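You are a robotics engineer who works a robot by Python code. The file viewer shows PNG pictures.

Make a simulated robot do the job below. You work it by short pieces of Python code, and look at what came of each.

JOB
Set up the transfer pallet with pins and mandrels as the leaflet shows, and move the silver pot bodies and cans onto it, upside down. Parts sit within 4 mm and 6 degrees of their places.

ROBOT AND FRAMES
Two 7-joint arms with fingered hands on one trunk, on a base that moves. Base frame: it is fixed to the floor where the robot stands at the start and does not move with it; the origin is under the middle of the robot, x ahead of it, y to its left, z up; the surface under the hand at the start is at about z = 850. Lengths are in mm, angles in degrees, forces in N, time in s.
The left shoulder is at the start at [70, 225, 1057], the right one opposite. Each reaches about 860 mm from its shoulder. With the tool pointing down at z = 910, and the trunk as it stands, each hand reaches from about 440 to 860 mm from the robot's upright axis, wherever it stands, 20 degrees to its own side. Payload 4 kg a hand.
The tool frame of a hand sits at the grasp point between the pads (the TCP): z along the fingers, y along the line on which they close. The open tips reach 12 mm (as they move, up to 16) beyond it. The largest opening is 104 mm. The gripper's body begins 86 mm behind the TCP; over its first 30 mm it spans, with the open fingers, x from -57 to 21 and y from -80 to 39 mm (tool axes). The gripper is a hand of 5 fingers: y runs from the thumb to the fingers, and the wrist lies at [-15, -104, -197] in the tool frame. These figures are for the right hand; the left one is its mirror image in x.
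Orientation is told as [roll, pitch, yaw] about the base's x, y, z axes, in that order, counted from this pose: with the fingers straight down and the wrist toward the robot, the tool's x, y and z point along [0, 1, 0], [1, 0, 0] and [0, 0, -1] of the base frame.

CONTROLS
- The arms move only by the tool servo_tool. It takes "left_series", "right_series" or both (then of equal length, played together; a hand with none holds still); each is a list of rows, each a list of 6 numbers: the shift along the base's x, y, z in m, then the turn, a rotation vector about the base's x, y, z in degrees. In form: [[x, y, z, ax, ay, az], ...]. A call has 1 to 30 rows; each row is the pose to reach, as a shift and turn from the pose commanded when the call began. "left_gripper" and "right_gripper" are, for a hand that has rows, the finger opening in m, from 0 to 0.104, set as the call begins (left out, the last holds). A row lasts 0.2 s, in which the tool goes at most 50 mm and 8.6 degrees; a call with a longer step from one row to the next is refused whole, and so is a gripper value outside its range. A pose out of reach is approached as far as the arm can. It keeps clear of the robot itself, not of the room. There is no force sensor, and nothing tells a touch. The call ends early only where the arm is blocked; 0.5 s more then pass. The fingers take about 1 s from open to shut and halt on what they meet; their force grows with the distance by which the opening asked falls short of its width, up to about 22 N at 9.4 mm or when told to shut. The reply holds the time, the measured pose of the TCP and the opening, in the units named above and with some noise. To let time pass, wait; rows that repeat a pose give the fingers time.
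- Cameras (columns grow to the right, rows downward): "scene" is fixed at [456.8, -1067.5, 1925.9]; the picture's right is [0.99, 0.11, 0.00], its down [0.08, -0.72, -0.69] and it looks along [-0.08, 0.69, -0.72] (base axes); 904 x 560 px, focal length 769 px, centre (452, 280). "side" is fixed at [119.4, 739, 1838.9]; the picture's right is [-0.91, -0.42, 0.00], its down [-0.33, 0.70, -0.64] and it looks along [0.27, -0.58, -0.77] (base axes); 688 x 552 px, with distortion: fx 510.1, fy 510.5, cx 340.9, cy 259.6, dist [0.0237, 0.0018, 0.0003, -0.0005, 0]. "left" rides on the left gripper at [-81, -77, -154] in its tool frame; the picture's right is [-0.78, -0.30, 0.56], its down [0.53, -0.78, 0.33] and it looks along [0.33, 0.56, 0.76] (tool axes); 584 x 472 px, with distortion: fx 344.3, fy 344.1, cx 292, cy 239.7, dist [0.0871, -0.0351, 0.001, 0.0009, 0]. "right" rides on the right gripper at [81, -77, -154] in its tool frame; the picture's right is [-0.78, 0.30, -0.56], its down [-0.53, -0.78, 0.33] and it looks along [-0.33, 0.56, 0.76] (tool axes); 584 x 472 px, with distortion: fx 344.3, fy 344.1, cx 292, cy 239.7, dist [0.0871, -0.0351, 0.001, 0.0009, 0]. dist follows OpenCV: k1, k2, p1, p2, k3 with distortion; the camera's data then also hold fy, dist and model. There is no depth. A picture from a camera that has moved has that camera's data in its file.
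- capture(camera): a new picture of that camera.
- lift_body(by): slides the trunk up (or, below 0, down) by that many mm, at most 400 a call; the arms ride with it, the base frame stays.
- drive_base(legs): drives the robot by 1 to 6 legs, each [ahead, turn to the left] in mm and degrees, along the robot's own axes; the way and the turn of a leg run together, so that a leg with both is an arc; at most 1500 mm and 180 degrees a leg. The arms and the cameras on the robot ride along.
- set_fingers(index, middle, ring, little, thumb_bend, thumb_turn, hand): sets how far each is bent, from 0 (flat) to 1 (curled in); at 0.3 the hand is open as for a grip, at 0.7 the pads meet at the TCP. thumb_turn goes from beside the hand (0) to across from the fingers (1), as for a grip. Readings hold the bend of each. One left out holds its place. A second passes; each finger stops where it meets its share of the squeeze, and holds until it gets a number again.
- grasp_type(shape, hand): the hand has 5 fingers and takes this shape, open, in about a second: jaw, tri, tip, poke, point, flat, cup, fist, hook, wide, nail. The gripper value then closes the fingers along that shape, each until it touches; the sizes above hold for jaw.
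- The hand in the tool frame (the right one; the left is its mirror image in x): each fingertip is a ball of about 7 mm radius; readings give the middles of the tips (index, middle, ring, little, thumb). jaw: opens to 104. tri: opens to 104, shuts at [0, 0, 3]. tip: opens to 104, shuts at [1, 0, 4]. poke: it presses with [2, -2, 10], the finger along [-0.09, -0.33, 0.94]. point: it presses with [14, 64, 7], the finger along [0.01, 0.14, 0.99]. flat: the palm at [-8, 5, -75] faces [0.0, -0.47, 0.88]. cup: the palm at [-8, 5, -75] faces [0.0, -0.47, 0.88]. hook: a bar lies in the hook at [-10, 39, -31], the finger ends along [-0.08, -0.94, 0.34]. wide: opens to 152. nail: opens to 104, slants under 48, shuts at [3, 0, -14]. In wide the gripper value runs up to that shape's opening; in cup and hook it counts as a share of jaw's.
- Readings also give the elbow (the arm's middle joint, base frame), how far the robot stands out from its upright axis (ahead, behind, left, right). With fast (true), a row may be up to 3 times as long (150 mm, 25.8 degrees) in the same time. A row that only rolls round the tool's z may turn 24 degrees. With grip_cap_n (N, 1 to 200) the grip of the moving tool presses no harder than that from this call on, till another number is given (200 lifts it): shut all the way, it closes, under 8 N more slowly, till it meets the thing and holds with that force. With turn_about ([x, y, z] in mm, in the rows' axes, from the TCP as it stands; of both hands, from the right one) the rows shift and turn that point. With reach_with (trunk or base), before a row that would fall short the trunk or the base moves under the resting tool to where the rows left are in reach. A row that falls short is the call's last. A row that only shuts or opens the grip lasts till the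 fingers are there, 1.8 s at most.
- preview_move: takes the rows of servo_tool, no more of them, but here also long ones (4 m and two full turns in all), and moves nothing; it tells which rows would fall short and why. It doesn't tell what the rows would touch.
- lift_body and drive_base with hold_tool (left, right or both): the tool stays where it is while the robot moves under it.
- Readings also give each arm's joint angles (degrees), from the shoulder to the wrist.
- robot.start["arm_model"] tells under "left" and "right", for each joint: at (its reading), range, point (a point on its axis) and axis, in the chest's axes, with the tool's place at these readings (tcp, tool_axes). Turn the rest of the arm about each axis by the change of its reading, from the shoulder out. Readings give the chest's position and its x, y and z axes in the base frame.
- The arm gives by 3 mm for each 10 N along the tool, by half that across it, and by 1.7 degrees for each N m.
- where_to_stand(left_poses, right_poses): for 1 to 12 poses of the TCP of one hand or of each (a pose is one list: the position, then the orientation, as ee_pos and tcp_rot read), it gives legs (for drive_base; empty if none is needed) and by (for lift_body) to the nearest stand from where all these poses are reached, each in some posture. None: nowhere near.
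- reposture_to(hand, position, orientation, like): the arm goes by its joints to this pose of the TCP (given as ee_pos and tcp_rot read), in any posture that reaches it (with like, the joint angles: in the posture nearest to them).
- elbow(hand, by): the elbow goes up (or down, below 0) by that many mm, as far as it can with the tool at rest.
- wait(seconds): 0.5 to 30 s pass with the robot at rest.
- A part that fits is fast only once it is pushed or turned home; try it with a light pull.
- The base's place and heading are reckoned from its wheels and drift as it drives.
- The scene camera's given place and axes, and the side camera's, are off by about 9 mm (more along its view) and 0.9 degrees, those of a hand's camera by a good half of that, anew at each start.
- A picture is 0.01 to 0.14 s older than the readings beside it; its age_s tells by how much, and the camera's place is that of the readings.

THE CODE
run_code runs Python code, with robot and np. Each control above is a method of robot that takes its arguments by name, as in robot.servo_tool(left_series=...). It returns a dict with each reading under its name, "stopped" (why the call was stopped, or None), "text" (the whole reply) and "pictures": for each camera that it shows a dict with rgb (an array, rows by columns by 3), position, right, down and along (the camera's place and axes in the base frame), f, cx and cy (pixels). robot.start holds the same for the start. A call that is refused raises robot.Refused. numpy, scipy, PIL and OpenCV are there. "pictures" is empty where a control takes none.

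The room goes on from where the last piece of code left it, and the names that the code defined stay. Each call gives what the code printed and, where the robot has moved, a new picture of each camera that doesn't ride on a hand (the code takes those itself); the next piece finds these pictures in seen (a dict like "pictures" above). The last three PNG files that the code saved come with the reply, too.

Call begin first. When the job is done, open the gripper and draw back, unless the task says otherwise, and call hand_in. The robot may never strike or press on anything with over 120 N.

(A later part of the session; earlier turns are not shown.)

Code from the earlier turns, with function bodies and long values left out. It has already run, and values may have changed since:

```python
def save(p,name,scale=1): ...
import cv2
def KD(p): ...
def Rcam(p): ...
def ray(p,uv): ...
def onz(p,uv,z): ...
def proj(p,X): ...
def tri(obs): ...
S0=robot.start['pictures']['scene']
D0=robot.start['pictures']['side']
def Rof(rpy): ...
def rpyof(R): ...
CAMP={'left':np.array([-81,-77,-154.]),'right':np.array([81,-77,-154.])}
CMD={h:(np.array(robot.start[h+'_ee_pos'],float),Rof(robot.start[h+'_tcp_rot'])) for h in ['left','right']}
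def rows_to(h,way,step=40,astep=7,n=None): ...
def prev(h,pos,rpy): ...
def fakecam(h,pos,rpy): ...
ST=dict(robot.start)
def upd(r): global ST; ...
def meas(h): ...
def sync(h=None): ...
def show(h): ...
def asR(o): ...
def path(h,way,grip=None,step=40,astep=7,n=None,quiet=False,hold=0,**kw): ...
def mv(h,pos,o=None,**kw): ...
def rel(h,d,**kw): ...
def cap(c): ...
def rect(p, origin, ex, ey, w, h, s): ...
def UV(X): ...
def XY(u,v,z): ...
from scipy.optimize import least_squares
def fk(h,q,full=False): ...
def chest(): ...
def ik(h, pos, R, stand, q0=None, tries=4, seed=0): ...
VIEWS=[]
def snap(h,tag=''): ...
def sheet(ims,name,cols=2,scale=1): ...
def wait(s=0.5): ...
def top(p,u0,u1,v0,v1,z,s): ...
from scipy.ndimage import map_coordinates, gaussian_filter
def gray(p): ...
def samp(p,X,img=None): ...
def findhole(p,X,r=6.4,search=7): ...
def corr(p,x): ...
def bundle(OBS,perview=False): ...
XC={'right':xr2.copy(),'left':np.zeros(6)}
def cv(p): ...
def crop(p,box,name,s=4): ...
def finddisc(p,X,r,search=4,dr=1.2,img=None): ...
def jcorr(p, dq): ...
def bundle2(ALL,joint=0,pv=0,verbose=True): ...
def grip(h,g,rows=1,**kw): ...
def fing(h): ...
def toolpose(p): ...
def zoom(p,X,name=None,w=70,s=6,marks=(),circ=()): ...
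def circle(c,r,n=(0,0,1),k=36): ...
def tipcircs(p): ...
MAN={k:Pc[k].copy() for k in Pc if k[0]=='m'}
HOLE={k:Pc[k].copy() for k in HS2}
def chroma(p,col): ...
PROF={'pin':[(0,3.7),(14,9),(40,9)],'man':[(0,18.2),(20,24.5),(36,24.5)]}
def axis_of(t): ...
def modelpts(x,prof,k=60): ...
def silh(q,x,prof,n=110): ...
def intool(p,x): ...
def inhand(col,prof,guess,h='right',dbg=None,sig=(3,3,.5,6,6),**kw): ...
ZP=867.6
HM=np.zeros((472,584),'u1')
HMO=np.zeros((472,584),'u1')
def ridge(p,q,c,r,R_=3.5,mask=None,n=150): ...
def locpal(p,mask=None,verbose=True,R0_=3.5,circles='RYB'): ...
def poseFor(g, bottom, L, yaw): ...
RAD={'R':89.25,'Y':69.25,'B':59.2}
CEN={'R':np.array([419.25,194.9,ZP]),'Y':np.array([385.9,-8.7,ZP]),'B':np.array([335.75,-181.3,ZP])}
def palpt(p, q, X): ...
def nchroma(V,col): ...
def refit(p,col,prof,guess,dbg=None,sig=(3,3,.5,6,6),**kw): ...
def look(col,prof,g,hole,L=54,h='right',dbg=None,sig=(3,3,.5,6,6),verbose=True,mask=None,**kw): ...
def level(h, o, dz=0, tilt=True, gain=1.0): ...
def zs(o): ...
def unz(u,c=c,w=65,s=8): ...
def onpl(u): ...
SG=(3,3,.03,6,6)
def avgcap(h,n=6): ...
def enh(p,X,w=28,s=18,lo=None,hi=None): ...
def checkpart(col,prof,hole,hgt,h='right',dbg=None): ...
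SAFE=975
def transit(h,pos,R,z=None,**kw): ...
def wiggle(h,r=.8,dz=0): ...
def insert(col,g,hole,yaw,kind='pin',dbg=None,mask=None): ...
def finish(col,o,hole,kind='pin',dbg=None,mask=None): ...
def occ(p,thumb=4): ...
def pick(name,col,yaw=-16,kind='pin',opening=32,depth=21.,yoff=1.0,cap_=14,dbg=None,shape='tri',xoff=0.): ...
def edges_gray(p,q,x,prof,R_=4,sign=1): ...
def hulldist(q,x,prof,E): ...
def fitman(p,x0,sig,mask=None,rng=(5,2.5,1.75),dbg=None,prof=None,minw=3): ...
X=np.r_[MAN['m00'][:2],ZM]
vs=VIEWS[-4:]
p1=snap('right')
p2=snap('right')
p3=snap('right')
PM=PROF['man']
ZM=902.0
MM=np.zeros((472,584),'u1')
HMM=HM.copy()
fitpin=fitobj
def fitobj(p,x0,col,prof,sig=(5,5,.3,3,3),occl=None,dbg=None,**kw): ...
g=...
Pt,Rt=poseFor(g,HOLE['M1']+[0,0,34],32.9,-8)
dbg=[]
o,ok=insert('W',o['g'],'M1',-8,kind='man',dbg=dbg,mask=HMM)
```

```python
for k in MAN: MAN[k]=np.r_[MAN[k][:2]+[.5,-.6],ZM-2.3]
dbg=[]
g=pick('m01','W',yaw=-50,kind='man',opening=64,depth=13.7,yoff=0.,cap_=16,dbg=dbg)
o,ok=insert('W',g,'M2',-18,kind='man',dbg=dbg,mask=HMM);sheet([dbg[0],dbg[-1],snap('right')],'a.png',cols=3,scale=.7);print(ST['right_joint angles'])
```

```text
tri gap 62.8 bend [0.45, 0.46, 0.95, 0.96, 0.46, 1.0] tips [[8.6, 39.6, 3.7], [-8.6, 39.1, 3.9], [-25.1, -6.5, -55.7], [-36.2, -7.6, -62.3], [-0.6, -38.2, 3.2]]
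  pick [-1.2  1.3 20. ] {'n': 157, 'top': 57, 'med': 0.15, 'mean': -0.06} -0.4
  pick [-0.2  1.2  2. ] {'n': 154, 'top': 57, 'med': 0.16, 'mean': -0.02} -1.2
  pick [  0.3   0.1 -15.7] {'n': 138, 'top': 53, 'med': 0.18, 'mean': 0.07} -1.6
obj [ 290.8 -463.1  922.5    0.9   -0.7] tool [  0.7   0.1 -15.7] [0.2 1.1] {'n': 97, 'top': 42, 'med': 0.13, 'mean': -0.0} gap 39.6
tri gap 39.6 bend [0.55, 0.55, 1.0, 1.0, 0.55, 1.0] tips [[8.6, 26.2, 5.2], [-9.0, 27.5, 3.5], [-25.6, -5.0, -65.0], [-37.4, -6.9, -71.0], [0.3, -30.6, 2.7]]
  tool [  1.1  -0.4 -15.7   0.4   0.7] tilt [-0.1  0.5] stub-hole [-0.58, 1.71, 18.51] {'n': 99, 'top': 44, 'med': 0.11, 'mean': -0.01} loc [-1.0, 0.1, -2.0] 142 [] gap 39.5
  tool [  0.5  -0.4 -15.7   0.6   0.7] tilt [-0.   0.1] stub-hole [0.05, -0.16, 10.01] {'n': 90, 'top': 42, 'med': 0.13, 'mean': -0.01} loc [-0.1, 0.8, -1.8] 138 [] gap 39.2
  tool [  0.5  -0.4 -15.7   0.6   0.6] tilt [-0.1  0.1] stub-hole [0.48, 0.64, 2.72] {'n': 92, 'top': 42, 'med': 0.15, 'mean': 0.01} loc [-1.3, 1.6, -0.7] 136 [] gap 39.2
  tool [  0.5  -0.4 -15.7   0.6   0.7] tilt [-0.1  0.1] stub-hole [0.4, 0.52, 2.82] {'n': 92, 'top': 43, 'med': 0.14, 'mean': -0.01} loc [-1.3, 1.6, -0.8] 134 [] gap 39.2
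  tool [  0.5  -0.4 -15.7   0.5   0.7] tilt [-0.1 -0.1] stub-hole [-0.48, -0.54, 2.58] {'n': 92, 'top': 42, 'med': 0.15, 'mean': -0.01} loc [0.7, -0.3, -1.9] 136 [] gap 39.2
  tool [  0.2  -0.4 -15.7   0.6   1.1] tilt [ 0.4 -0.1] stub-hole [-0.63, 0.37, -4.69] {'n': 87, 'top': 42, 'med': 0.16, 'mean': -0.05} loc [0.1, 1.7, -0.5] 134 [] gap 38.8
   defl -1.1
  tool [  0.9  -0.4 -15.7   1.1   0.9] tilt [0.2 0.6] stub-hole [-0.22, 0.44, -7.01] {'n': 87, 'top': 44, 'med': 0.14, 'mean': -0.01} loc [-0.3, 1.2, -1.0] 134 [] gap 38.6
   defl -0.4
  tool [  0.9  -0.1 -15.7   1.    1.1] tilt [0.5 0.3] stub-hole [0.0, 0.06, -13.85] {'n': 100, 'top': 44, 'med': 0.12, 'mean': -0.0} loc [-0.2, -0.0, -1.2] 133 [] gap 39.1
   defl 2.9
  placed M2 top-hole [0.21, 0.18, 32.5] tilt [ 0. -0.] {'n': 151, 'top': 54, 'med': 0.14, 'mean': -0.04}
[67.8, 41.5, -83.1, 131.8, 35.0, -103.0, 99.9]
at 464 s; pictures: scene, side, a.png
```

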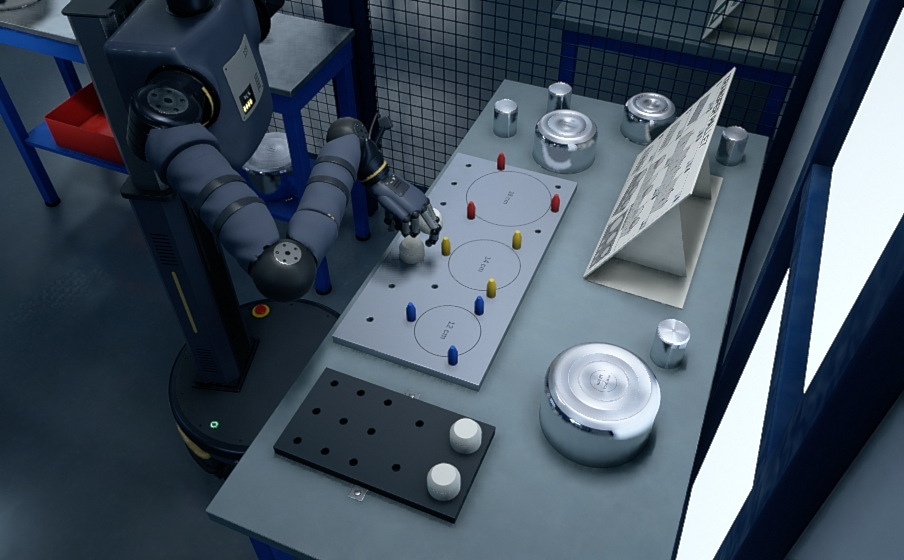

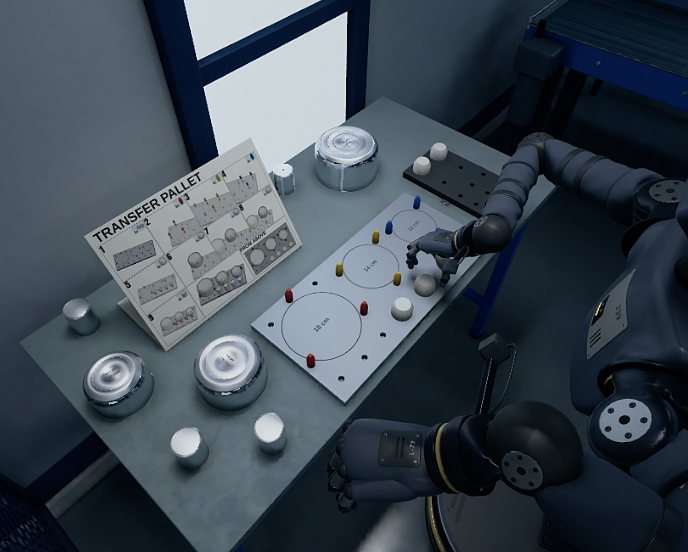

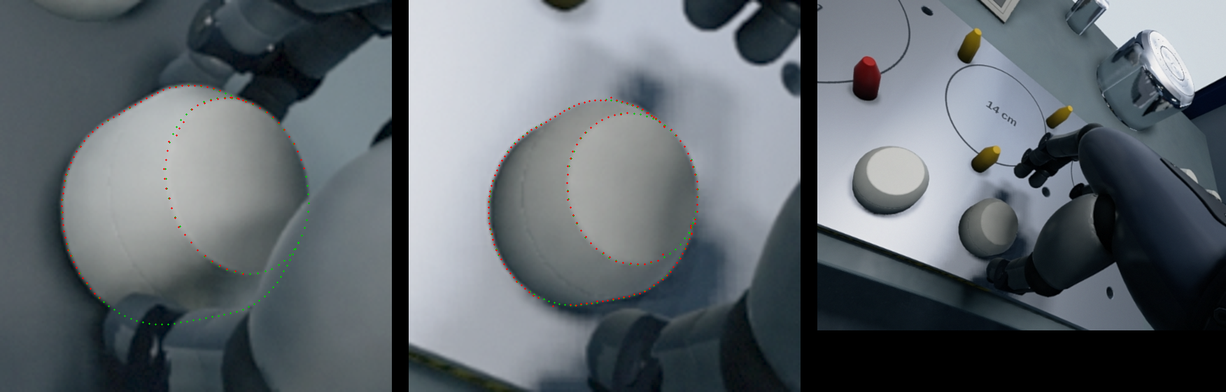

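```python
def stand(): 
    x,y,hd=ST['robot x, y, heading'];return (x,y,hd,ST['chest position'][2])
for k in ('M3','M4'):
    for yaw in (-25,-16,-8):
        for z in (884,975):
            e,mg,q=ik('right',np.r_[HOLE[k][:2],z],Rof((0,0,yaw)),stand(),q0=ST['right_joint angles'],tries=1);print(k,yaw,z,e,mg,np.round(q))
dbg=[]
g=pick('m10','W',yaw=-16,kind='man',opening=64,depth=13.7,yoff=0.,cap_=16,dbg=dbg)
o,ok=insert('W',g,'M3',-16,kind='man',dbg=dbg,mask=HMM);sheet([dbg[0],dbg[-1],snap('right')],'a.png',cols=3,scale=.7);print(ST['right_joint angles'])
```

```text
M3 -25 884 0.0 8 [ 64.  57. -90. 136.  29. -94. 104.]
M3 -25 975 0.0 3 [  94.   58. -101.  141.   50.  -95.  108.]
M3 -16 884 0.0 7 [ 57.  61. -82. 137.  27. -88.  92.]
M3 -16 975 0.0 2 [ 87.  63. -94. 142.  47. -90.  95.]
M3 -8 884 0.0 7 [ 51.  64. -76. 137.  27. -82.  82.]
M3 -8 975 0.0 2 [ 80.  66. -87. 142.  46. -85.  84.]
M4 -25 884 0.0 5 [ 39.  76. -65. 139.  26. -81.  92.]
M4 -25 975 1.9 0 [ 73.  81. -79. 144.  46. -87.  89.]
M4 -16 884 0.0 5 [ 30.  79. -57. 139.  27. -73.  83.]
M4 -16 975 1.0 0 [ 60.  84. -66. 144.  47. -79.  78.]
M4 -8 884 0.0 6 [ 24.  82. -50. 138.  29. -65.  75.]
M4 -8 975 0.0 1 [ 43.  88. -50. 143.  49. -72.  69.]
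tri gap 63.7 bend [0.45, 0.46, 0.95, 0.96, 0.46, 0.99] tips [[8.5, 40.1, 4.5], [-7.4, 38.4, 4.0], [-25.1, -7.7, -56.6], [-36.2, -8.5, -62.5], [0.6, -38.2, 3.4]]
  pick [-2.1  0.5 20. ] {'n': 149, 'top': 56, 'med': 0.2, 'mean': 0.15} 0.3
  pick [0.2 0.7 2. ] {'n': 148, 'top': 58, 'med': 0.2, 'mean': 0.1} -0.3
  pick [  0.1   0.3 -15.7] {'n': 130, 'top': 49, 'med': 0.23, 'mean': 0.09} 0.5
obj [ 390.  -403.2  922.1    0.4   -0.7] tool [  0.2  -0.9 -15.7] [-0.5  0.7] {'n': 98, 'top': 42, 'med': 0.14, 'mean': -0.04} gap 40.3
tri gap 40.3 bend [0.55, 0.55, 1.0, 1.0, 0.54, 1.0] tips [[8.8, 26.2, 3.5], [-9.5, 25.9, 4.2], [-24.5, -3.8, -66.2], [-36.4, -5.7, -70.8], [-0.3, -31.9, 3.0]]
  tool [  0.9  -0.7 -15.7   1.    0.8] tilt [0.4 1.5] stub-hole [0.29, 1.61, 19.17] {'n': 98, 'top': 43, 'med': 0.21, 'mean': -0.02} loc [-0.0, -0.7, -1.5] 181 ['d3'] gap 39.5
  tool [  0.7  -0.5 -15.7   0.9   1.3] tilt [ 0.5 -0.1] stub-hole [-0.6, -0.61, 10.13] {'n': 94, 'top': 43, 'med': 0.18, 'mean': -0.05} loc [0.1, 0.6, -1.3] 171 ['d3'] gap 39.5
  tool [  0.8  -0.6 -15.7   1.    1.2] tilt [-0.1  0.1] stub-hole [0.38, 0.56, 3.34] {'n': 88, 'top': 42, 'med': 0.23, 'mean': -0.04} loc [-0.5, -0.2, -0.8] 165 ['d3'] gap 39.4
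  tool [  0.8  -0.6 -15.7   1.    1.2] tilt [-0.   0.1] stub-hole [-0.41, -0.52, 3.01] {'n': 91, 'top': 42, 'med': 0.21, 'mean': -0.03} loc [-1.5, -0.5, -1.9] 165 ['d3'] gap 39.4
  tool [  0.8  -0.6 -15.7   0.9   1.2] tilt [-0.2  0. ] stub-hole [-0.38, 0.49, 2.5] {'n': 90, 'top': 42, 'med': 0.22, 'mean': -0.05} loc [-1.1, 0.4, -0.5] 164 ['d3'] gap 39.4
  tool [  1.6  -0.8 -15.7   1.6   1.3] tilt [0.3 0.7] stub-hole [-0.11, -0.34, -3.99] {'n': 89, 'top': 43, 'med': 0.16, 'mean': -0.02} loc [-0.3, 1.5, -0.5] 159 ['d3'] gap 39.5
   defl -0.4
  tool [  2.   -0.9 -15.7   1.9   1.2] tilt [0.2 1. ] stub-hole [-0.09, -0.35, -6.35] {'n': 88, 'top': 44, 'med': 0.15, 'mean': -0.05} loc [0.6, 1.0, -0.9] 157 ['d3'] gap 39.4
   defl 0.2
  tool [  1.4  -0.6 -15.7   1.4   1.6] tilt [0.3 0.2] stub-hole [0.25, -0.54, -14.24] {'n': 97, 'top': 43, 'med': 0.14, 'mean': -0.08} loc [-0.5, 0.9, -1.4] 154 ['d3'] gap 39.5
   defl 2.7
  placed M3 top-hole [0.29, -0.22, 33.19] tilt [0.1 0.1] {'n': 155, 'top': 56, 'med': 0.15, 'mean': 0.04}
[64.8, 62.8, -81.2, 140.5, 34.0, -90.3, 92.1]
at 494 s; pictures: scene, side, a.png
```

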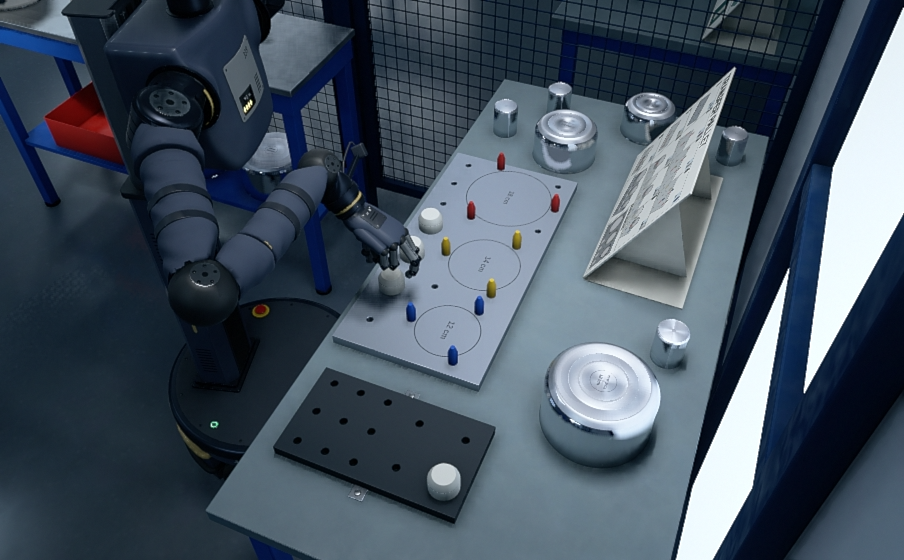

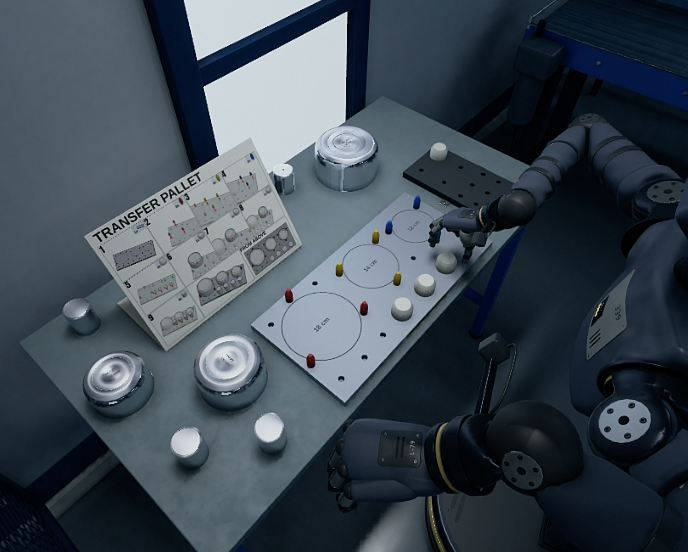

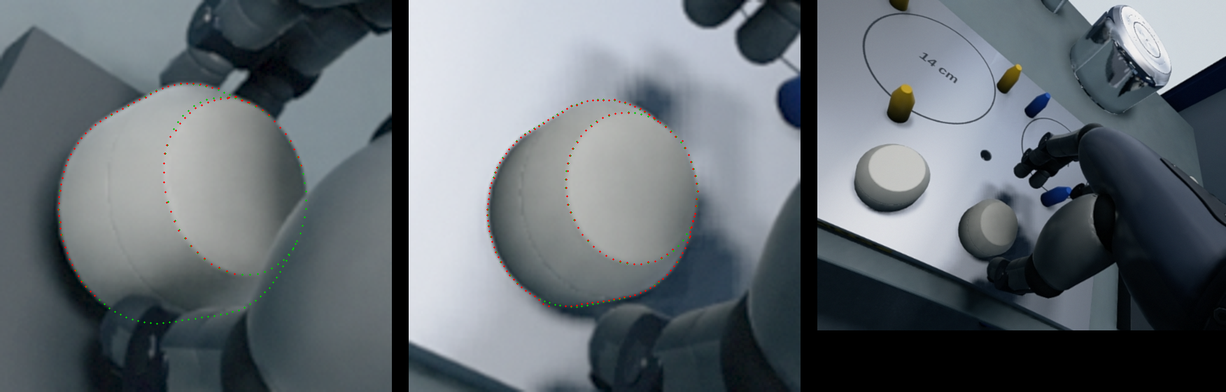

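```python
dbg=[]
g=pick('m11','W',yaw=-20,kind='man',opening=64,depth=13.7,yoff=0.,cap_=16,dbg=dbg)
upd(robot.lift_body(by=70));wait(1);sync();show('right')
mv('right',np.r_[CMD['right'][0][:2],SAFE],quiet=True)
o,ok=insert('W',g,'M4',-18,kind='man',dbg=dbg,mask=HMM);sheet([dbg[0],dbg[-1],snap('right')],'a.png',cols=3,scale=.7);print(ST['right_joint angles'])
```

```text
tri gap 64.0 bend [0.45, 0.45, 0.95, 0.96, 0.46, 1.0] tips [[9.1, 39.0, 4.6], [-8.6, 39.3, 3.6], [-25.4, -6.8, -55.2], [-36.3, -9.2, -61.6], [0.0, -39.4, 4.3]]
  pick [-1.7  1.2 20. ] {'n': 153, 'top': 57, 'med': 0.15, 'mean': 0.05} 0.8
  pick [-0.2 -0.1  2. ] {'n': 152, 'top': 57, 'med': 0.17, 'mean': 0.06} 0.5
  pick [ -1.   -0.2 -15.7] {'n': 127, 'top': 47, 'med': 0.19, 'mean': 0.02} 0.1
obj [ 366.3 -487.1  922.2    0.1   -1.8] tool [ -0.3  -0.1 -15.7] [-1.5  0.7] {'n': 97, 'top': 42, 'med': 0.15, 'mean': -0.01} gap 40.4
tri gap 40.4 bend [0.55, 0.55, 1.0, 1.0, 0.55, 1.0] tips [[9.3, 26.4, 4.2], [-8.5, 26.7, 4.0], [-24.1, -3.7, -65.7], [-37.3, -6.1, -71.1], [-0.4, -30.4, 3.3]]
right t 511.4 pos [ 366.2 -486.5 1046.1] rot [  0.3   0.2 -20. ] gap 40.8 err [0. 0. 0.] elbow [ -40.7 -397.1 1247.7] chest [-199.9  142.2 1271.3]
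  tool [  0.4  -0.4 -15.7  -0.2   0.5] tilt [0.  1.8] stub-hole [1.11, -0.29, 16.86] {'n': 97, 'top': 41, 'med': 0.15, 'mean': -0.06} loc [-0.1, -0.4, -1.3] 160 ['d3'] gap 40.2
  tool [  0.2  -0.4 -15.7  -0.4   0.5] tilt [ 0.2 -0.1] stub-hole [-0.5, 0.53, 8.25] {'n': 91, 'top': 41, 'med': 0.17, 'mean': -0.02} loc [0.2, 1.0, -0.4] 162 ['d3'] gap 40.2
  tool [  0.2  -0.4 -15.7  -0.4   0.5] tilt [-0.4 -0.1] stub-hole [0.4, -0.4, 3.11] {'n': 93, 'top': 42, 'med': 0.17, 'mean': -0.01} loc [-0.9, -0.1, -1.9] 161 ['d3'] gap 40.2
  tool [  0.2  -0.4 -15.7  -0.3   0.4] tilt [-0.4 -0.1] stub-hole [0.44, -0.45, 3.21] {'n': 90, 'top': 42, 'med': 0.17, 'mean': 0.0} loc [-0.9, -0.1, -2.0] 161 ['d3'] gap 40.2
  tool [ -0.1  -0.7 -15.7  -0.3   0.4] tilt [-0.3 -0.1] stub-hole [-0.98, 0.21, 2.78] {'n': 90, 'top': 42, 'med': 0.18, 'mean': -0.08} loc [-0.1, 0.1, -1.3] 163 ['d3'] gap 39.9
  tool [  0.7  -0.9 -15.7   0.4   0.5] tilt [-0.1  0.6] stub-hole [-0.27, 0.38, -4.09] {'n': 94, 'top': 42, 'med': 0.19, 'mean': -0.03} loc [0.8, 1.4, -3.2] 162 ['d3'] gap 40.3
   defl 0.6
  tool [  0.8  -0.9 -15.7   0.7   0.3] tilt [-0.  1.] stub-hole [-0.19, 0.31, -6.35] {'n': 88, 'top': 42, 'med': 0.15, 'mean': -0.01} loc [1.3, -0.0, -1.0] 159 ['d3'] gap 40.3
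   defl -1.3
  tool [ -0.3   0.  -15.7  -0.    1.1] tilt [0.3 0. ] stub-hole [0.18, 0.04, -14.46] {'n': 97, 'top': 42, 'med': 0.17, 'mean': -0.06} loc [-1.3, 1.9, -1.6] 157 ['d3'] gap 40.4
   defl 2.6
  placed M4 top-hole [0.2, 0.09, 32.54] tilt [-0.1 -0.2] {'n': 156, 'top': 56, 'med': 0.12, 'mean': -0.01}
[51.9, 78.3, -84.8, 136.7, 21.3, -71.0, 91.4]
at 528 s; pictures: scene, side, a.png
```

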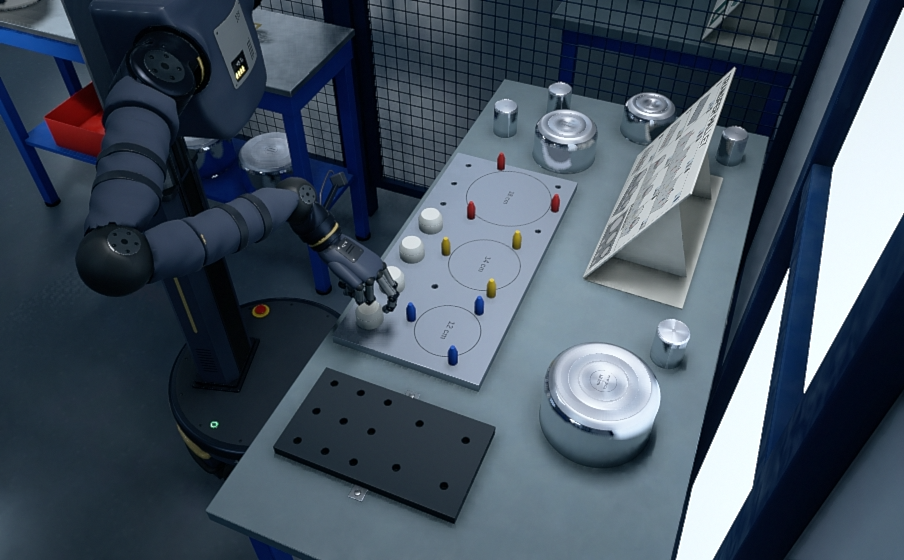

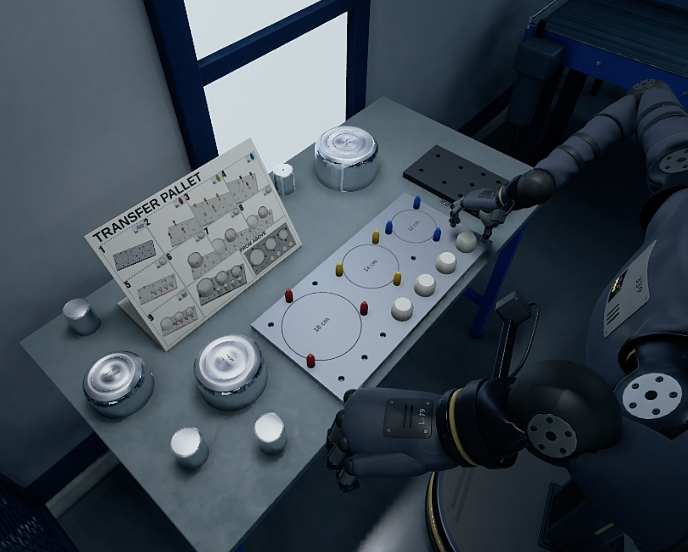

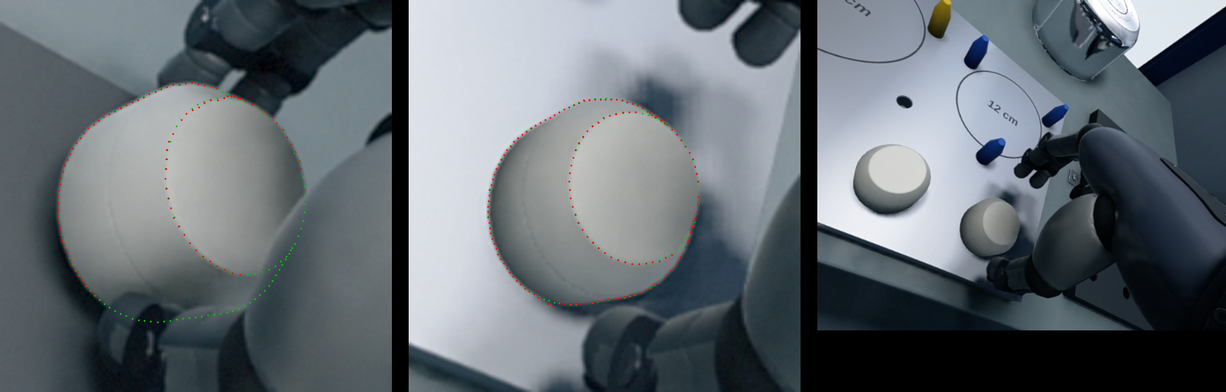

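```python
mv('right',np.r_[CMD['right'][0][:2],1000],quiet=True)
mv('right',(300,-420,1100),(0,0,-16))
grip('left',104)
LV=[]
for pos,o in [((330,430,1100),(0,0,-10)),((330,330,1040),(0,0,-16)),((330,230,1040),(-15,10,-16)),((400,180,1040),(-15,10,-45)),((300,260,1040),(-10,10,15)),((360,100,1040),(-15,5,-30))]:
    mv('left',pos,o,quiet=True);wait(.5);LV.append(snap('left'));print(ST['left_joint angles'])
sheet(LV,'a.png')
```

```text
right t 531.9 pos [ 301.5 -421.  1099.1] rot [ -0.5  -0.2 -16.1] gap 65.2 err [ 1.5 -1.  -0.9] elbow [-114.  -415.6 1269.7] chest [-200.6  142.2 1270.7]
[-30.7, 129.5, 17.3, 116.9, -99.2, 30.5, -127.2]
[-49.8, 139.4, 30.8, 118.5, -122.1, 31.6, -101.1]
[-60.1, 146.5, 44.4, 107.5, -90.4, 30.4, -116.3]
LARGE ERR 63.53990871885167 t: 540.0
left_ee_pos: [348.4, 217.0, 1042.4]
left_tcp_rot: [-15.0, 10.0, -24.4]
left_finger_gap: 103.1
left_shape: jaw
left_bend: [0.3, 0.3, 0.3, 0.31, 0.33, 0.97]
left_fingertips: [[-5.9, 58.8, 2.9], [10.8, 59.0, 4.2], [28.2, 59.6, 0.4], [42.6, 56.5, -19.1], [-0.2, -60.1, 1.9]]
left_joint angles: [-65.9, 147.1, 51.3, 99.6, -79.3, 33.6, -137.0]
left_elbow: [142.3, 528.2, 1377.1]
left hand out of r
[-65.9, 147.1, 51.3, 99.7, -79.4, 33.5, -136.8]
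LARGE ERR 62.908981870635955 t: 542.6
left_ee_pos: [249.2, 297.1, 1040.7]
left_tcp_rot: [-10.6, 8.2, 35.0]
left_finger_gap: 103.1
left_shape: jaw
left_bend: [0.3, 0.3, 0.3, 0.31, 0.33, 0.97]
left_fingertips: [[-5.9, 58.8, 2.9], [10.8, 59.0, 4.2], [28.2, 59.6, 0.4], [42.6, 56.5, -19.1], [-0.2, -60.1, 1.9]]
left_joint angles: [-55.4, 142.7, 45.3, 132.8, -115.5, 67.0, -41.5]
left_elbow: [107.0, 552.5, 1413.8]
right_ee_pos: [300.
[-55.4, 142.7, 45.3, 132.7, -115.3, 66.9, -41.8]
LARGE ERR 126.52833674714925 t: 544.7
left_ee_pos: [285.0, 201.9, 1040.9]
left_tcp_rot: [-14.5, 7.0, 8.0]
left_finger_gap: 103.1
left_shape: jaw
left_bend: [0.3, 0.3, 0.3, 0.31, 0.33, 0.97]
left_fingertips: [[-5.9, 58.8, 2.9], [10.8, 59.0, 4.2], [28.2, 59.6, 0.4], [42.6, 56.5, -19.1], [-0.2, -60.1, 1.9]]
left_joint angles: [-66.5, 146.8, 56.9, 122.6, -120.2, 56.8, -64.2]
left_elbow: [140.4, 529.1, 1377.1]
left hand out of rea
[-66.4, 146.8, 56.9, 122.7, -120.2, 56.8, -64.2]
at 545 s; pictures: scene, side, a.png
```

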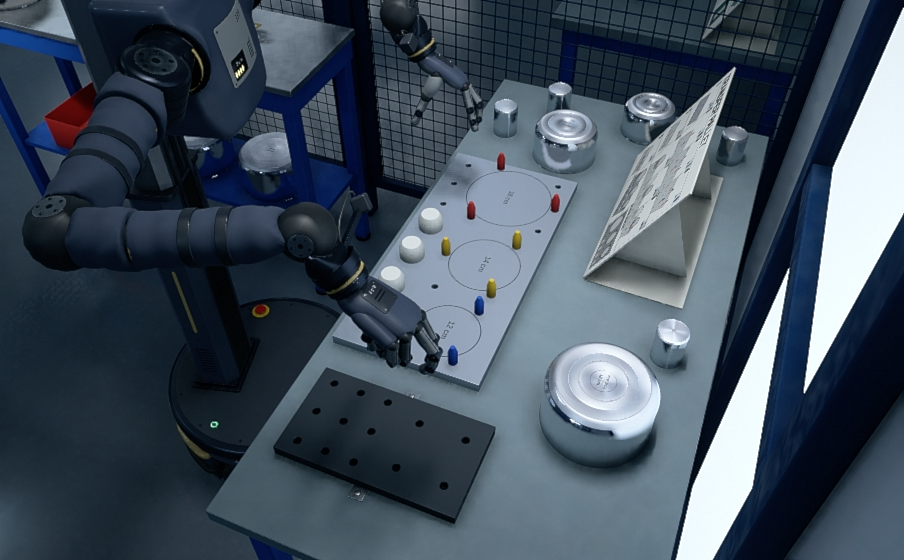

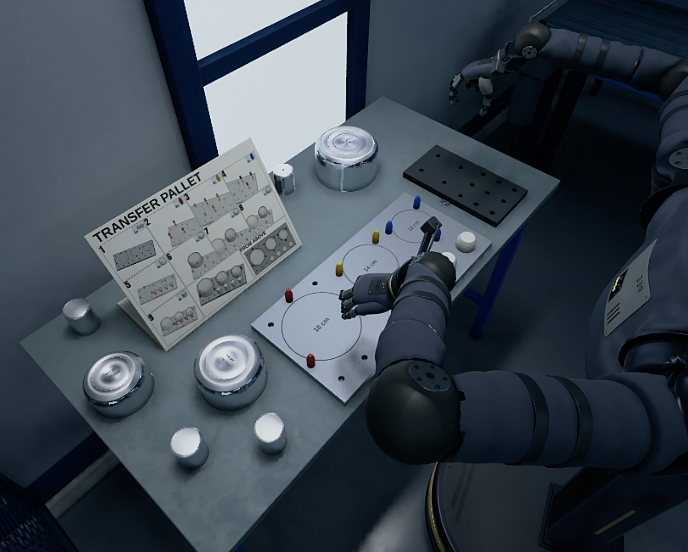

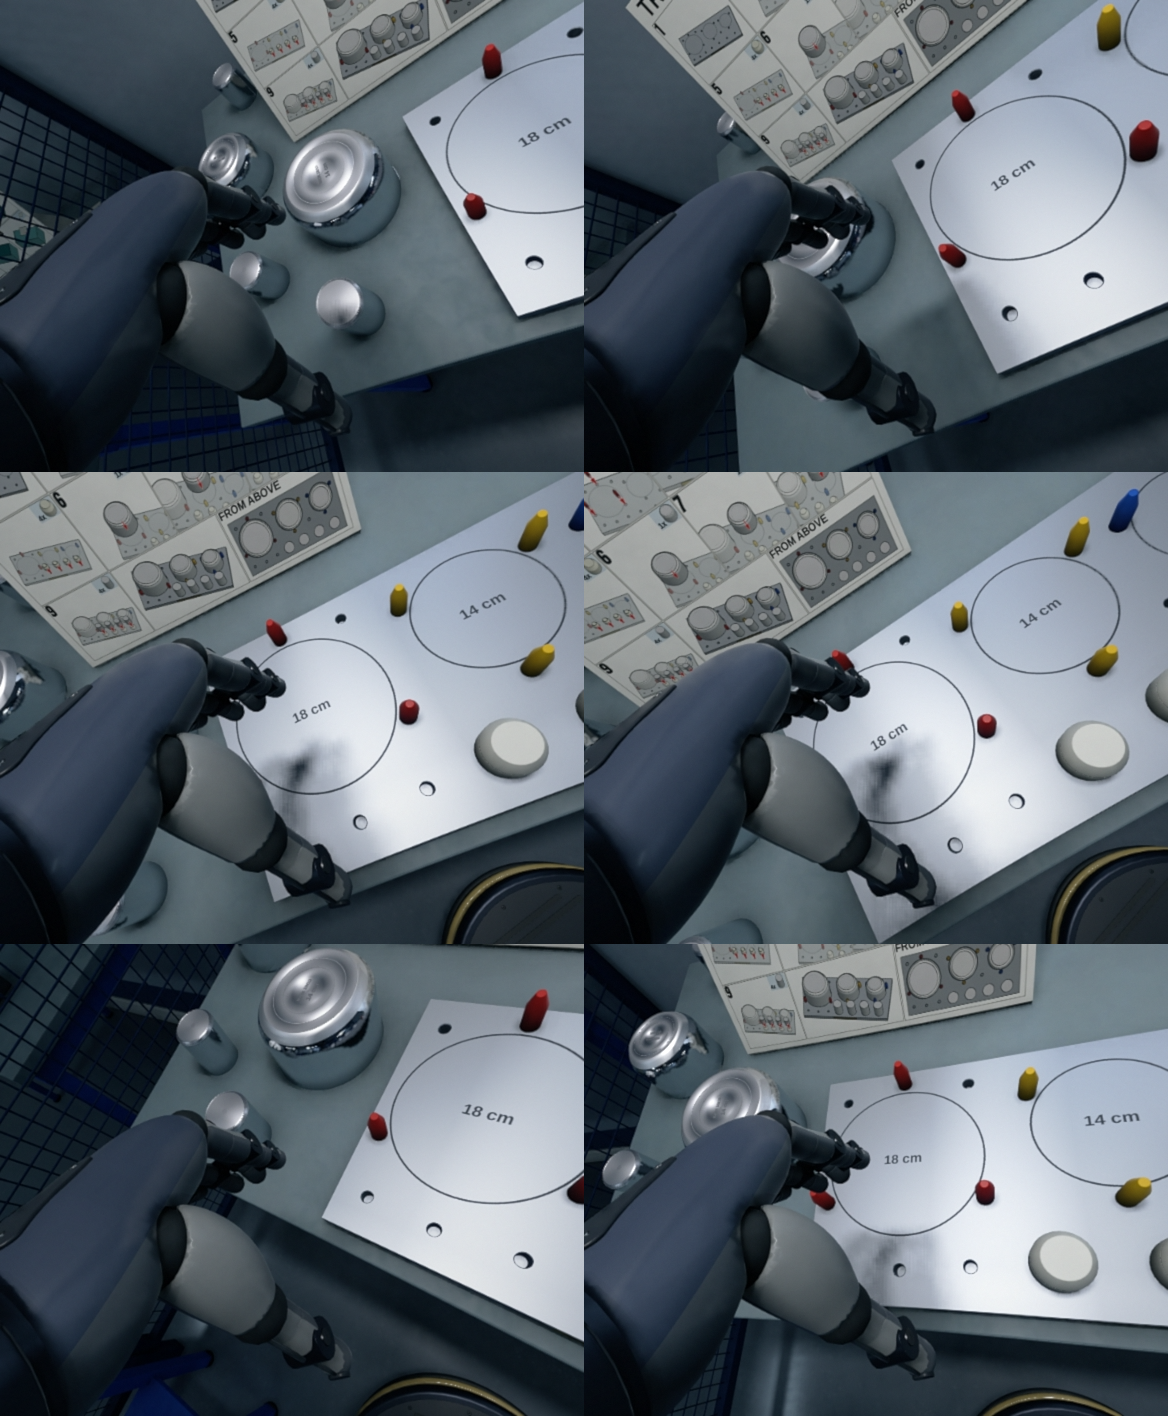

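```python
_path=path
def path(h,way,**kw):
    r=_path(h,way,**kw)
    if r['stopped'] or np.linalg.norm(meas(h)[0]-CMD[h][0])>9 or 'out of reach' in r['text']:
        print([l for l in r['text'].split('\n') if 'reach' in l or 'short' in l or 'block' in l]);sync(h);raise RuntimeError('move fell short')
    return r
sync('left')
mv('left',(285,260,1150),(-10,5,5))
e,mg,q=ik('left',(330,380,1170),Rof((0,-10,0)),stand(),q0=[40,70,-40,110,-60,60,-60],tries=1);print(e,mg,q)
e,mg,q2=ik('left',(330,380,1170),Rof((0,-10,0)),stand(),q0=[100,70,-70,110,-100,60,-130],tries=1);print(e,mg,q2)
r=upd(robot.elbow(hand='left',by=-250));print(ST['left_joint angles'],ST['left_elbow']);sync('left')
# left camera mount
CAMP['left']=np.array([-81.1,-77.,-154.])
HMOL=HMO[:,::-1].copy();HML=HM[:,::-1].copy()
def feats(p,mask,R0_=5):
    q,xl,E,hs=locpal(p,mask,R0_=R0_,verbose=False);return E,hs
def calib(views,mask,x0):
    F=[feats(v,mask) for v in views]
    def f(x):
        res=[]
        for m,(v,(E,hs)) in enumerate(zip(views,F)):
            q=corr(corr(v,x[:6]),x[6+6*m:12+6*m]);z=ZP
            r=[(np.linalg.norm(onz(q,E[n],z)-CEN[n],axis=1)-RAD[n])/.6 for n in E if len(E[n])>1]+[(onz(q,hs[k],z)-HOLE[k])[:2]/.25 for k in hs]
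            r=np.concatenate(r);res.append(np.sign(r)*np.sqrt(np.log1p(r*r)))
        return np.concatenate(res+[x[:3]/4,x[3:6]/.5,(x[6:].reshape(-1,6)/[.8,.8,.8,.15,.15,.15]).ravel()])
    o=least_squares(f,np.r_[x0,np.zeros(6*len(views))],max_nfev=30)
    print([(sum(len(e) for e in E.values()),len(hs)) for E,hs in F],np.round(o.x[:6],2).tolist(),np.round(np.sqrt(np.diag(np.linalg.inv(o.jac.T@o.jac)))[:6],2).tolist());print(np.round(o.x[6:].reshape(-1,6),2).tolist());return o.x[:6]
for it in range(2): XC['left']=calib(LV,HMOL,XC['left'])
for v in LV: locpal(v,HMOL)
```

```text
left t 547.2 pos [ 285.7  260.4 1149.4] rot [-9.8  5.2  5.1] gap 103.1 err [ 0.7  0.4 -0.6] elbow [  74.6  578.4 1425.9] chest [-199.2  142.7 1271.2]
0.0 19 [ 102.2   65.3  -88.8  125.5 -120.5   74.9 -115.1]
0.0 19 [ 102.2   65.3  -88.8  125.5 -120.5   74.9 -115.1]
[-64.2, 132.1, 76.4, 123.9, -103.8, 72.6, -90.8] [92.7, 593.8, 1370.5]
[(86, 2), (182, 4), (239, 2), (259, 2), (116, 4), (198, 4)] [0.1, 2.66, -1.98, -0.45, 0.31, -0.04] [0.44, 0.52, 0.4, 0.08, 0.07, 0.07]
[[0.64, -0.36, 0.49, -0.09, 0.11, -0.02], [-0.31, -0.25, -0.57, -0.01, -0.02, -0.07], [-0.12, 0.57, 0.35, -0.06, -0.04, 0.02], [-0.59, 0.35, -0.52, 0.02, -0.13, 0.05], [0.15, -0.21, 0.32, -0.0, 0.04, 0.05], [0.23, 0.01, -0.15, 0.11, 0.07, -0.03]]
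[(86, 2), (182, 4), (239, 2), (259, 2), (116, 4), (199, 4)] [0.1, 2.68, -1.97, -0.45, 0.31, -0.04] [0.44, 0.52, 0.4, 0.08, 0.07, 0.07]
[[0.62, -0.35, 0.5, -0.09, 0.11, -0.02], [-0.31, -0.25, -0.57, -0.01, -0.02, -0.07], [-0.11, 0.57, 0.36, -0.06, -0.04, 0.02], [-0.59, 0.34, -0.52, 0.02, -0.13, 0.05], [0.16, -0.21, 0.3, -0.0, 0.04, 0.05], [0.23, 0.01, -0.15, 0.11, 0.07, -0.03]]
loc [-0.79, -0.83, -0.55, -0.03, 0.19, 0.05] {'R': (86, 0.05)} {'d1': [0.1, 0.0], 'd4': [-0.6, 0.2]}
loc [-0.12, -0.14, 0.95, 0.01, 0.01, 0.1] {'R': (148, 0.06), 'Y': (34, 0.11)} {'d1': [-0.0, -0.1], 'd2': [0.0, 0.1], 'd4': [-0.8, -0.3], 'd5': [-0.6, 0.0]}
loc [-0.32, 0.87, -0.78, 0.04, -0.05, 0.01] {'R': (98, 0.08), 'Y': (141, 0.07)} {'d5': [-0.5, -0.3], 'd6': [-0.1, 0.3]}
loc [0.66, 1.21, 0.55, 0.07, -0.17, -0.01] {'R': (84, 0.06), 'Y': (143, 0.11), 'B': (32, 0.13)} {'d5': [-0.3, -0.4], 'd6': [-0.0, 0.3]}
loc [0.27, -0.14, -0.32, -0.07, 0.03, -0.07] {'R': (116, 0.05)} {'d1': [-0.1, -0.1], 'd4': [-0.7, -0.6], 'd5': [-0.7, -0.1], 'd6': [-0.4, 0.1]}
loc [0.52, -0.98, -0.57, -0.1, -0.23, -0.0] {'R': (102, 0.09), 'Y': (97, 0.06)} {'d1': [-0.0, -0.2], 'd2': [0.2, -0.2], 'd5': [-0.5, -0.9], 'd6': [-0.3, -0.3]}
at 548 s; pictures: scene, side
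```

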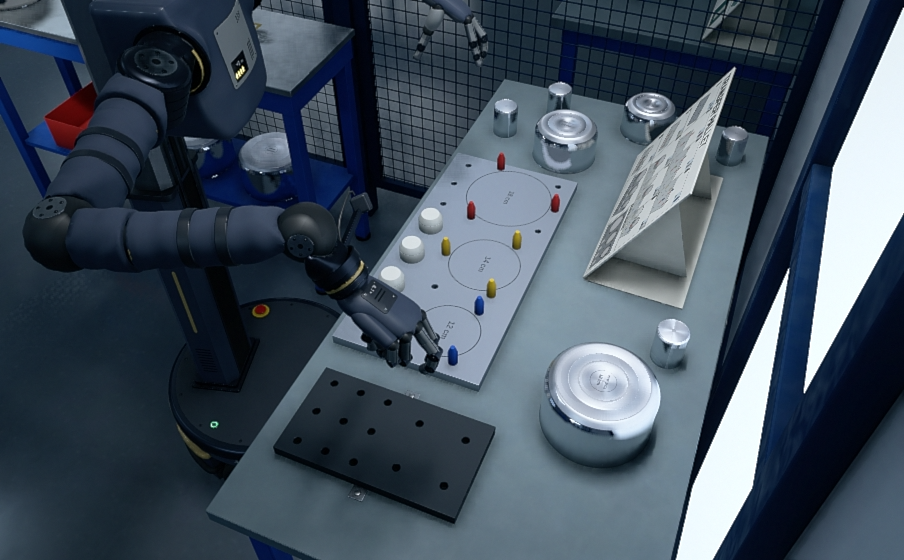

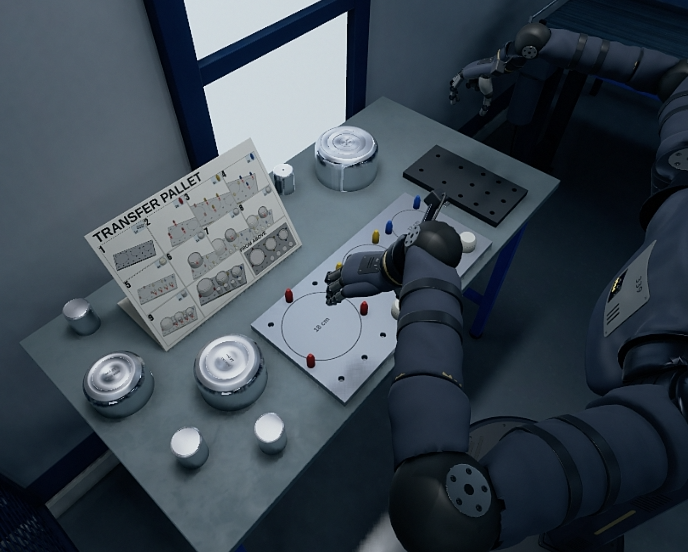

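```python
def repost(h,pos,rpy,like):
    r=upd(robot.reposture_to(hand=h,position=[float(v) for v in pos],orientation=[float(v) for v in rpy],like=[float(v) for v in like]));sync();print(r['stopped'],ST[h+'_joint angles']);show(h);return r
e,mg,q=ik('left',(300,520,1220),Rof((0,-15,5)),stand(),q0=[100,70,-70,110,-100,60,-130],tries=1);print(e,mg,q)
repost('left',(300,520,1220),(0,-15,5),q)
XF={}
def cvf(p,name): return corr(p,XF[name])
# fixed cameras: start pictures (bare pallet) -> holes and circles
def calfixed(name,p,init):
    x=np.zeros(6)
    o=least_squares(lambda x:np.r_[np.concatenate([proj(corr(p,x),HOLE[k])-np.array(u) for k,u in init.items()]),x[:3]/9*.5,x[3:]/.9*.5],x);x=o.x
    for it in range(2):
        q=corr(p,x);E={n:ridge2(p,q,CEN[n],RAD[n]) for n in 'RYB'}
        def f(x):
            q=corr(p,x);r=np.concatenate([(np.linalg.norm(onz(q,E[n],ZP)-CEN[n],axis=1)-RAD[n])/.6 for n in E if len(E[n])>1]);r=np.sign(r)*np.sqrt(np.log1p(r*r))
            return np.r_[r,np.concatenate([proj(q,HOLE[k])-np.array(u) for k,u in init.items()])/.7,x[:3]/9,x[3:]/.9]
        o=least_squares(f,x);x=o.x
    print(name,np.round(x,2).tolist(),{n:len(E[n]) for n in E},np.round(np.sqrt(np.diag(np.linalg.inv(o.jac.T@o.jac))),2).tolist());XF[name]=x
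def ridge2(p,q,c,r,n=120):
    t=np.linspace(0,2*np.pi,n,endpoint=False);D=np.c_[np.cos(t),np.sin(t),0*t];rs=np.arange(-7,7.01,.25)
    X=c+D[:,None]*(r+rs)[None,:,None];uv=proj(q,X.reshape(-1,3)).reshape(n,-1,2)
    V=map_coordinates(gray(p),[uv[...,1],uv[...,0]],order=1);out=[]
    for a in range(n):
        v=V[a];base=np.linspace(v[:3].mean(),v[-3:].mean(),len(v));d=base-v
        if abs(base[0]-base[-1])>15 or d.max()<20 or base.min()<70: continue
        w=np.clip(d-.4*d.max(),0,None);out.append(c+D[a]*(r+(w*rs).sum()/w.sum()))
    return proj(q,np.array(out)) if len(out)>1 else np.zeros((0,2))
PS,PD=cap('scene'),cap('side')
calfixed('scene',PS,dict(d1=(557.5,186),d2=(538,231),d3=(434.5,286.5),d4=(468.5,165.5),d5=(455,183.5),d6=(443.5,204)))
calfixed('side',PD,dict(d1=(271,324),d2=(315.5,283.5),d3=(413,257.5),d4=(341.5,378.5),d5=(363.5,357),d6=(383.5,335)))
```

```text
0.0 20 [  85.1   87.1  -61.6  124.4 -112.6   71.5 -134.9]
None [52.9, 85.8, -28.8, 124.6, -114.0, 73.4, -135.8]
left t 553.9 pos [ 300.2  520.1 1219.1] rot [  0.1 -14.8   5. ] gap 103.1 err [0. 0. 0.] elbow [ -83.3  695.1 1266.5] chest [-201.2  142.3 1272.4]
scene [0.06, -3.29, 9.95, -0.1, -0.64, -0.07] {'R': 83, 'Y': 102, 'B': 64} [1.36, 1.77, 1.58, 0.07, 0.05, 0.06]
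side [-2.77, -1.44, -2.01, 0.07, 0.34, -0.01] {'R': 106, 'Y': 95, 'B': 71} [1.34, 2.03, 0.82, 0.09, 0.06, 0.05]
at 554 s; pictures: scene, side
```

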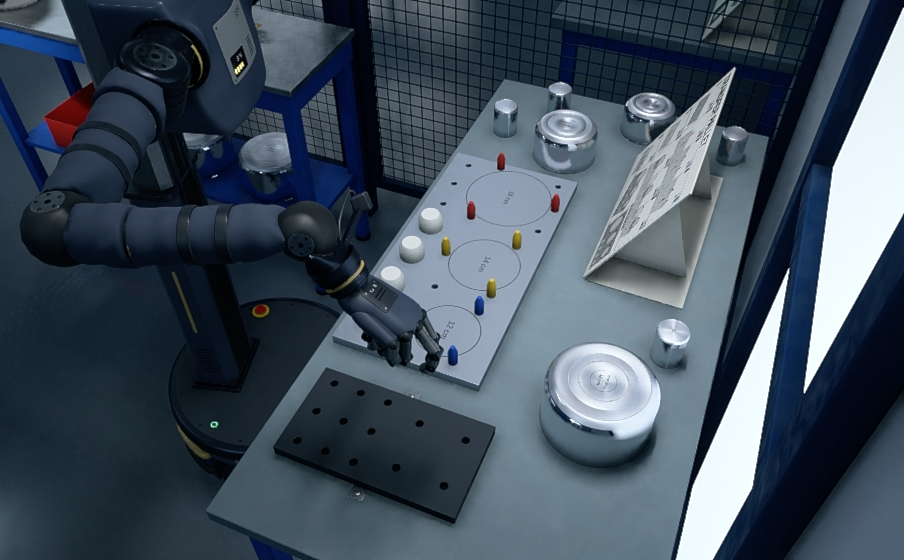

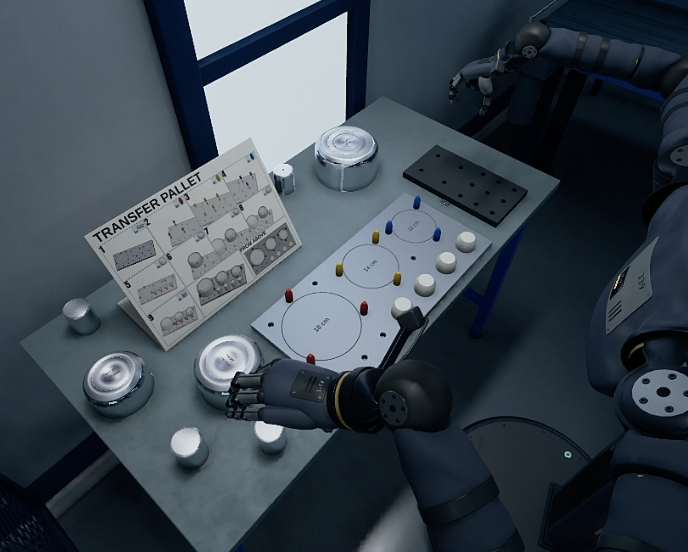

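```python
_cv=cv
def cv(p):
    if 'hand' in p: return corr(p,XC[p['hand']])
    if p['rgb'].shape[1]==904: return corr(p,XF['scene'])
    return corr(p,XF['side'])
def zoom(p,X,name=None,w=70,s=6,marks=(),circ=(),gam=.75):
    q=cv(p)
    c=np.round(proj(q,X)).astype(int);box=(c[0]-w,c[1]-w,c[0]+w,c[1]+w)
    im=(255*(crop(p,box,None,s)/255.)**gam).astype('u1')
    def T(uv): return (np.array(uv)-np.array(box[:2])+.5)*s-.5
    for m in marks:
        u=T(proj(q,m));cv2.drawMarker(im,(int(u[0]),int(u[1])),(255,0,0),cv2.MARKER_CROSS,10,1)
    for pts in circ:
        for u in T(proj(q,pts)): cv2.circle(im,(int(round(u[0])),int(round(u[1]))),1,(255,40,0),-1)
    if name: save(im,name)
    return im
for n,(a,b) in dict(pot18=((603,380),(345,141)),pot14=((565,125),(229,359)),pot12=((650,104),(113,371)),canA=((673,331),(283,171)),canB=((733,133),(77,308)),canC=((506,105),(270,426)),canD=((560,89),(186,442))).items():
    X,e=tri([(cv(S0),a),(cv(D0),b)]);print(n,X,UV(X),e)
for a,b in [((768,137),(20,343)),((207,512),(560,181))]: print('table',tri([(cv(S0),a),(cv(D0),b)]))
print('leaflet',tri([(cv(S0),(584,276)),(cv(D0),(302,243))]),tri([(cv(S0),(735,68)),(cv(D0),(84,236))]))
ZT=849.5
X18,_=tri([(cv(S0),(603,380)),(cv(D0),(345,141))])
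def cyl(c,r,z0,z1,r1=None): return [circle(np.r_[c[:2],z0],r,k=72),circle(np.r_[c[:2],z1],r1 or r,k=72)]
cc=cyl(X18,90,ZT,X18[2]-12)
sheet([zoom(PS,X18-[0,0,45],w=80,s=4,circ=cc,marks=[X18]),zoom(PD,X18-[0,0,45],w=45,s=7,circ=cc,marks=[X18]),zoom(VIEWS[7],X18-[0,0,45],w=106,s=3,circ=cc,marks=[X18]),zoom(VIEWS[1],X18-[0,0,45],w=106,s=3,circ=cc,marks=[X18])],'a.png')
```

```text
pot18 [ 598.5 -325.6  953.1] [ 664.5 -150.3  953.1] [array([ 0.9, -0.2]), array([0.5, 0.2])]
pot14 [529.7 380.4 929.7] [406.1 510.3 929.7] [array([ 0.2, -0.1]), array([0.2, 0.1])]
pot12 [723.1 495.3 922.8] [560.9 673.5 922.8] [array([ 0.6, -0.3]), array([0.7, 0.3])]
canA [ 721.7 -179.9  913.4] [743.4  23.4 913.4] [array([-0.6,  0.2]), array([-0.3, -0.2])]
canB [898.7 408.6 917.3] [753.4 637.9 917.3] [array([ 0.5, -0.3]), array([0.5, 0.3])]
canC [392.5 461.  918.2] [252.2 550.4 918.2] [array([-0.6,  0.1]), array([-0.7, -0.2])]
canD [515.8 548.8 913.7] [346.9 668.5 913.7] [array([-0.1,  0.1]), array([-0.2, -0.1])]
table (array([1007.9,  505.8,  844.3]), [array([-0.3,  0.2]), array([-0.3, -0.2])])
table (array([  14.9, -556. ,  840.9]), [array([-0.3, -0. ]), array([-0.2,  0. ])])
leaflet (array([577.7, -10.3, 857. ]), [array([-0.8,  0.2]), array([-0.6, -0.2])]) (array([ 844.4,  345.2, 1111.3]), [array([-0.1,  0.1]), array([-0.1, -0.1])])
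at 554 s; pictures: a.png
```

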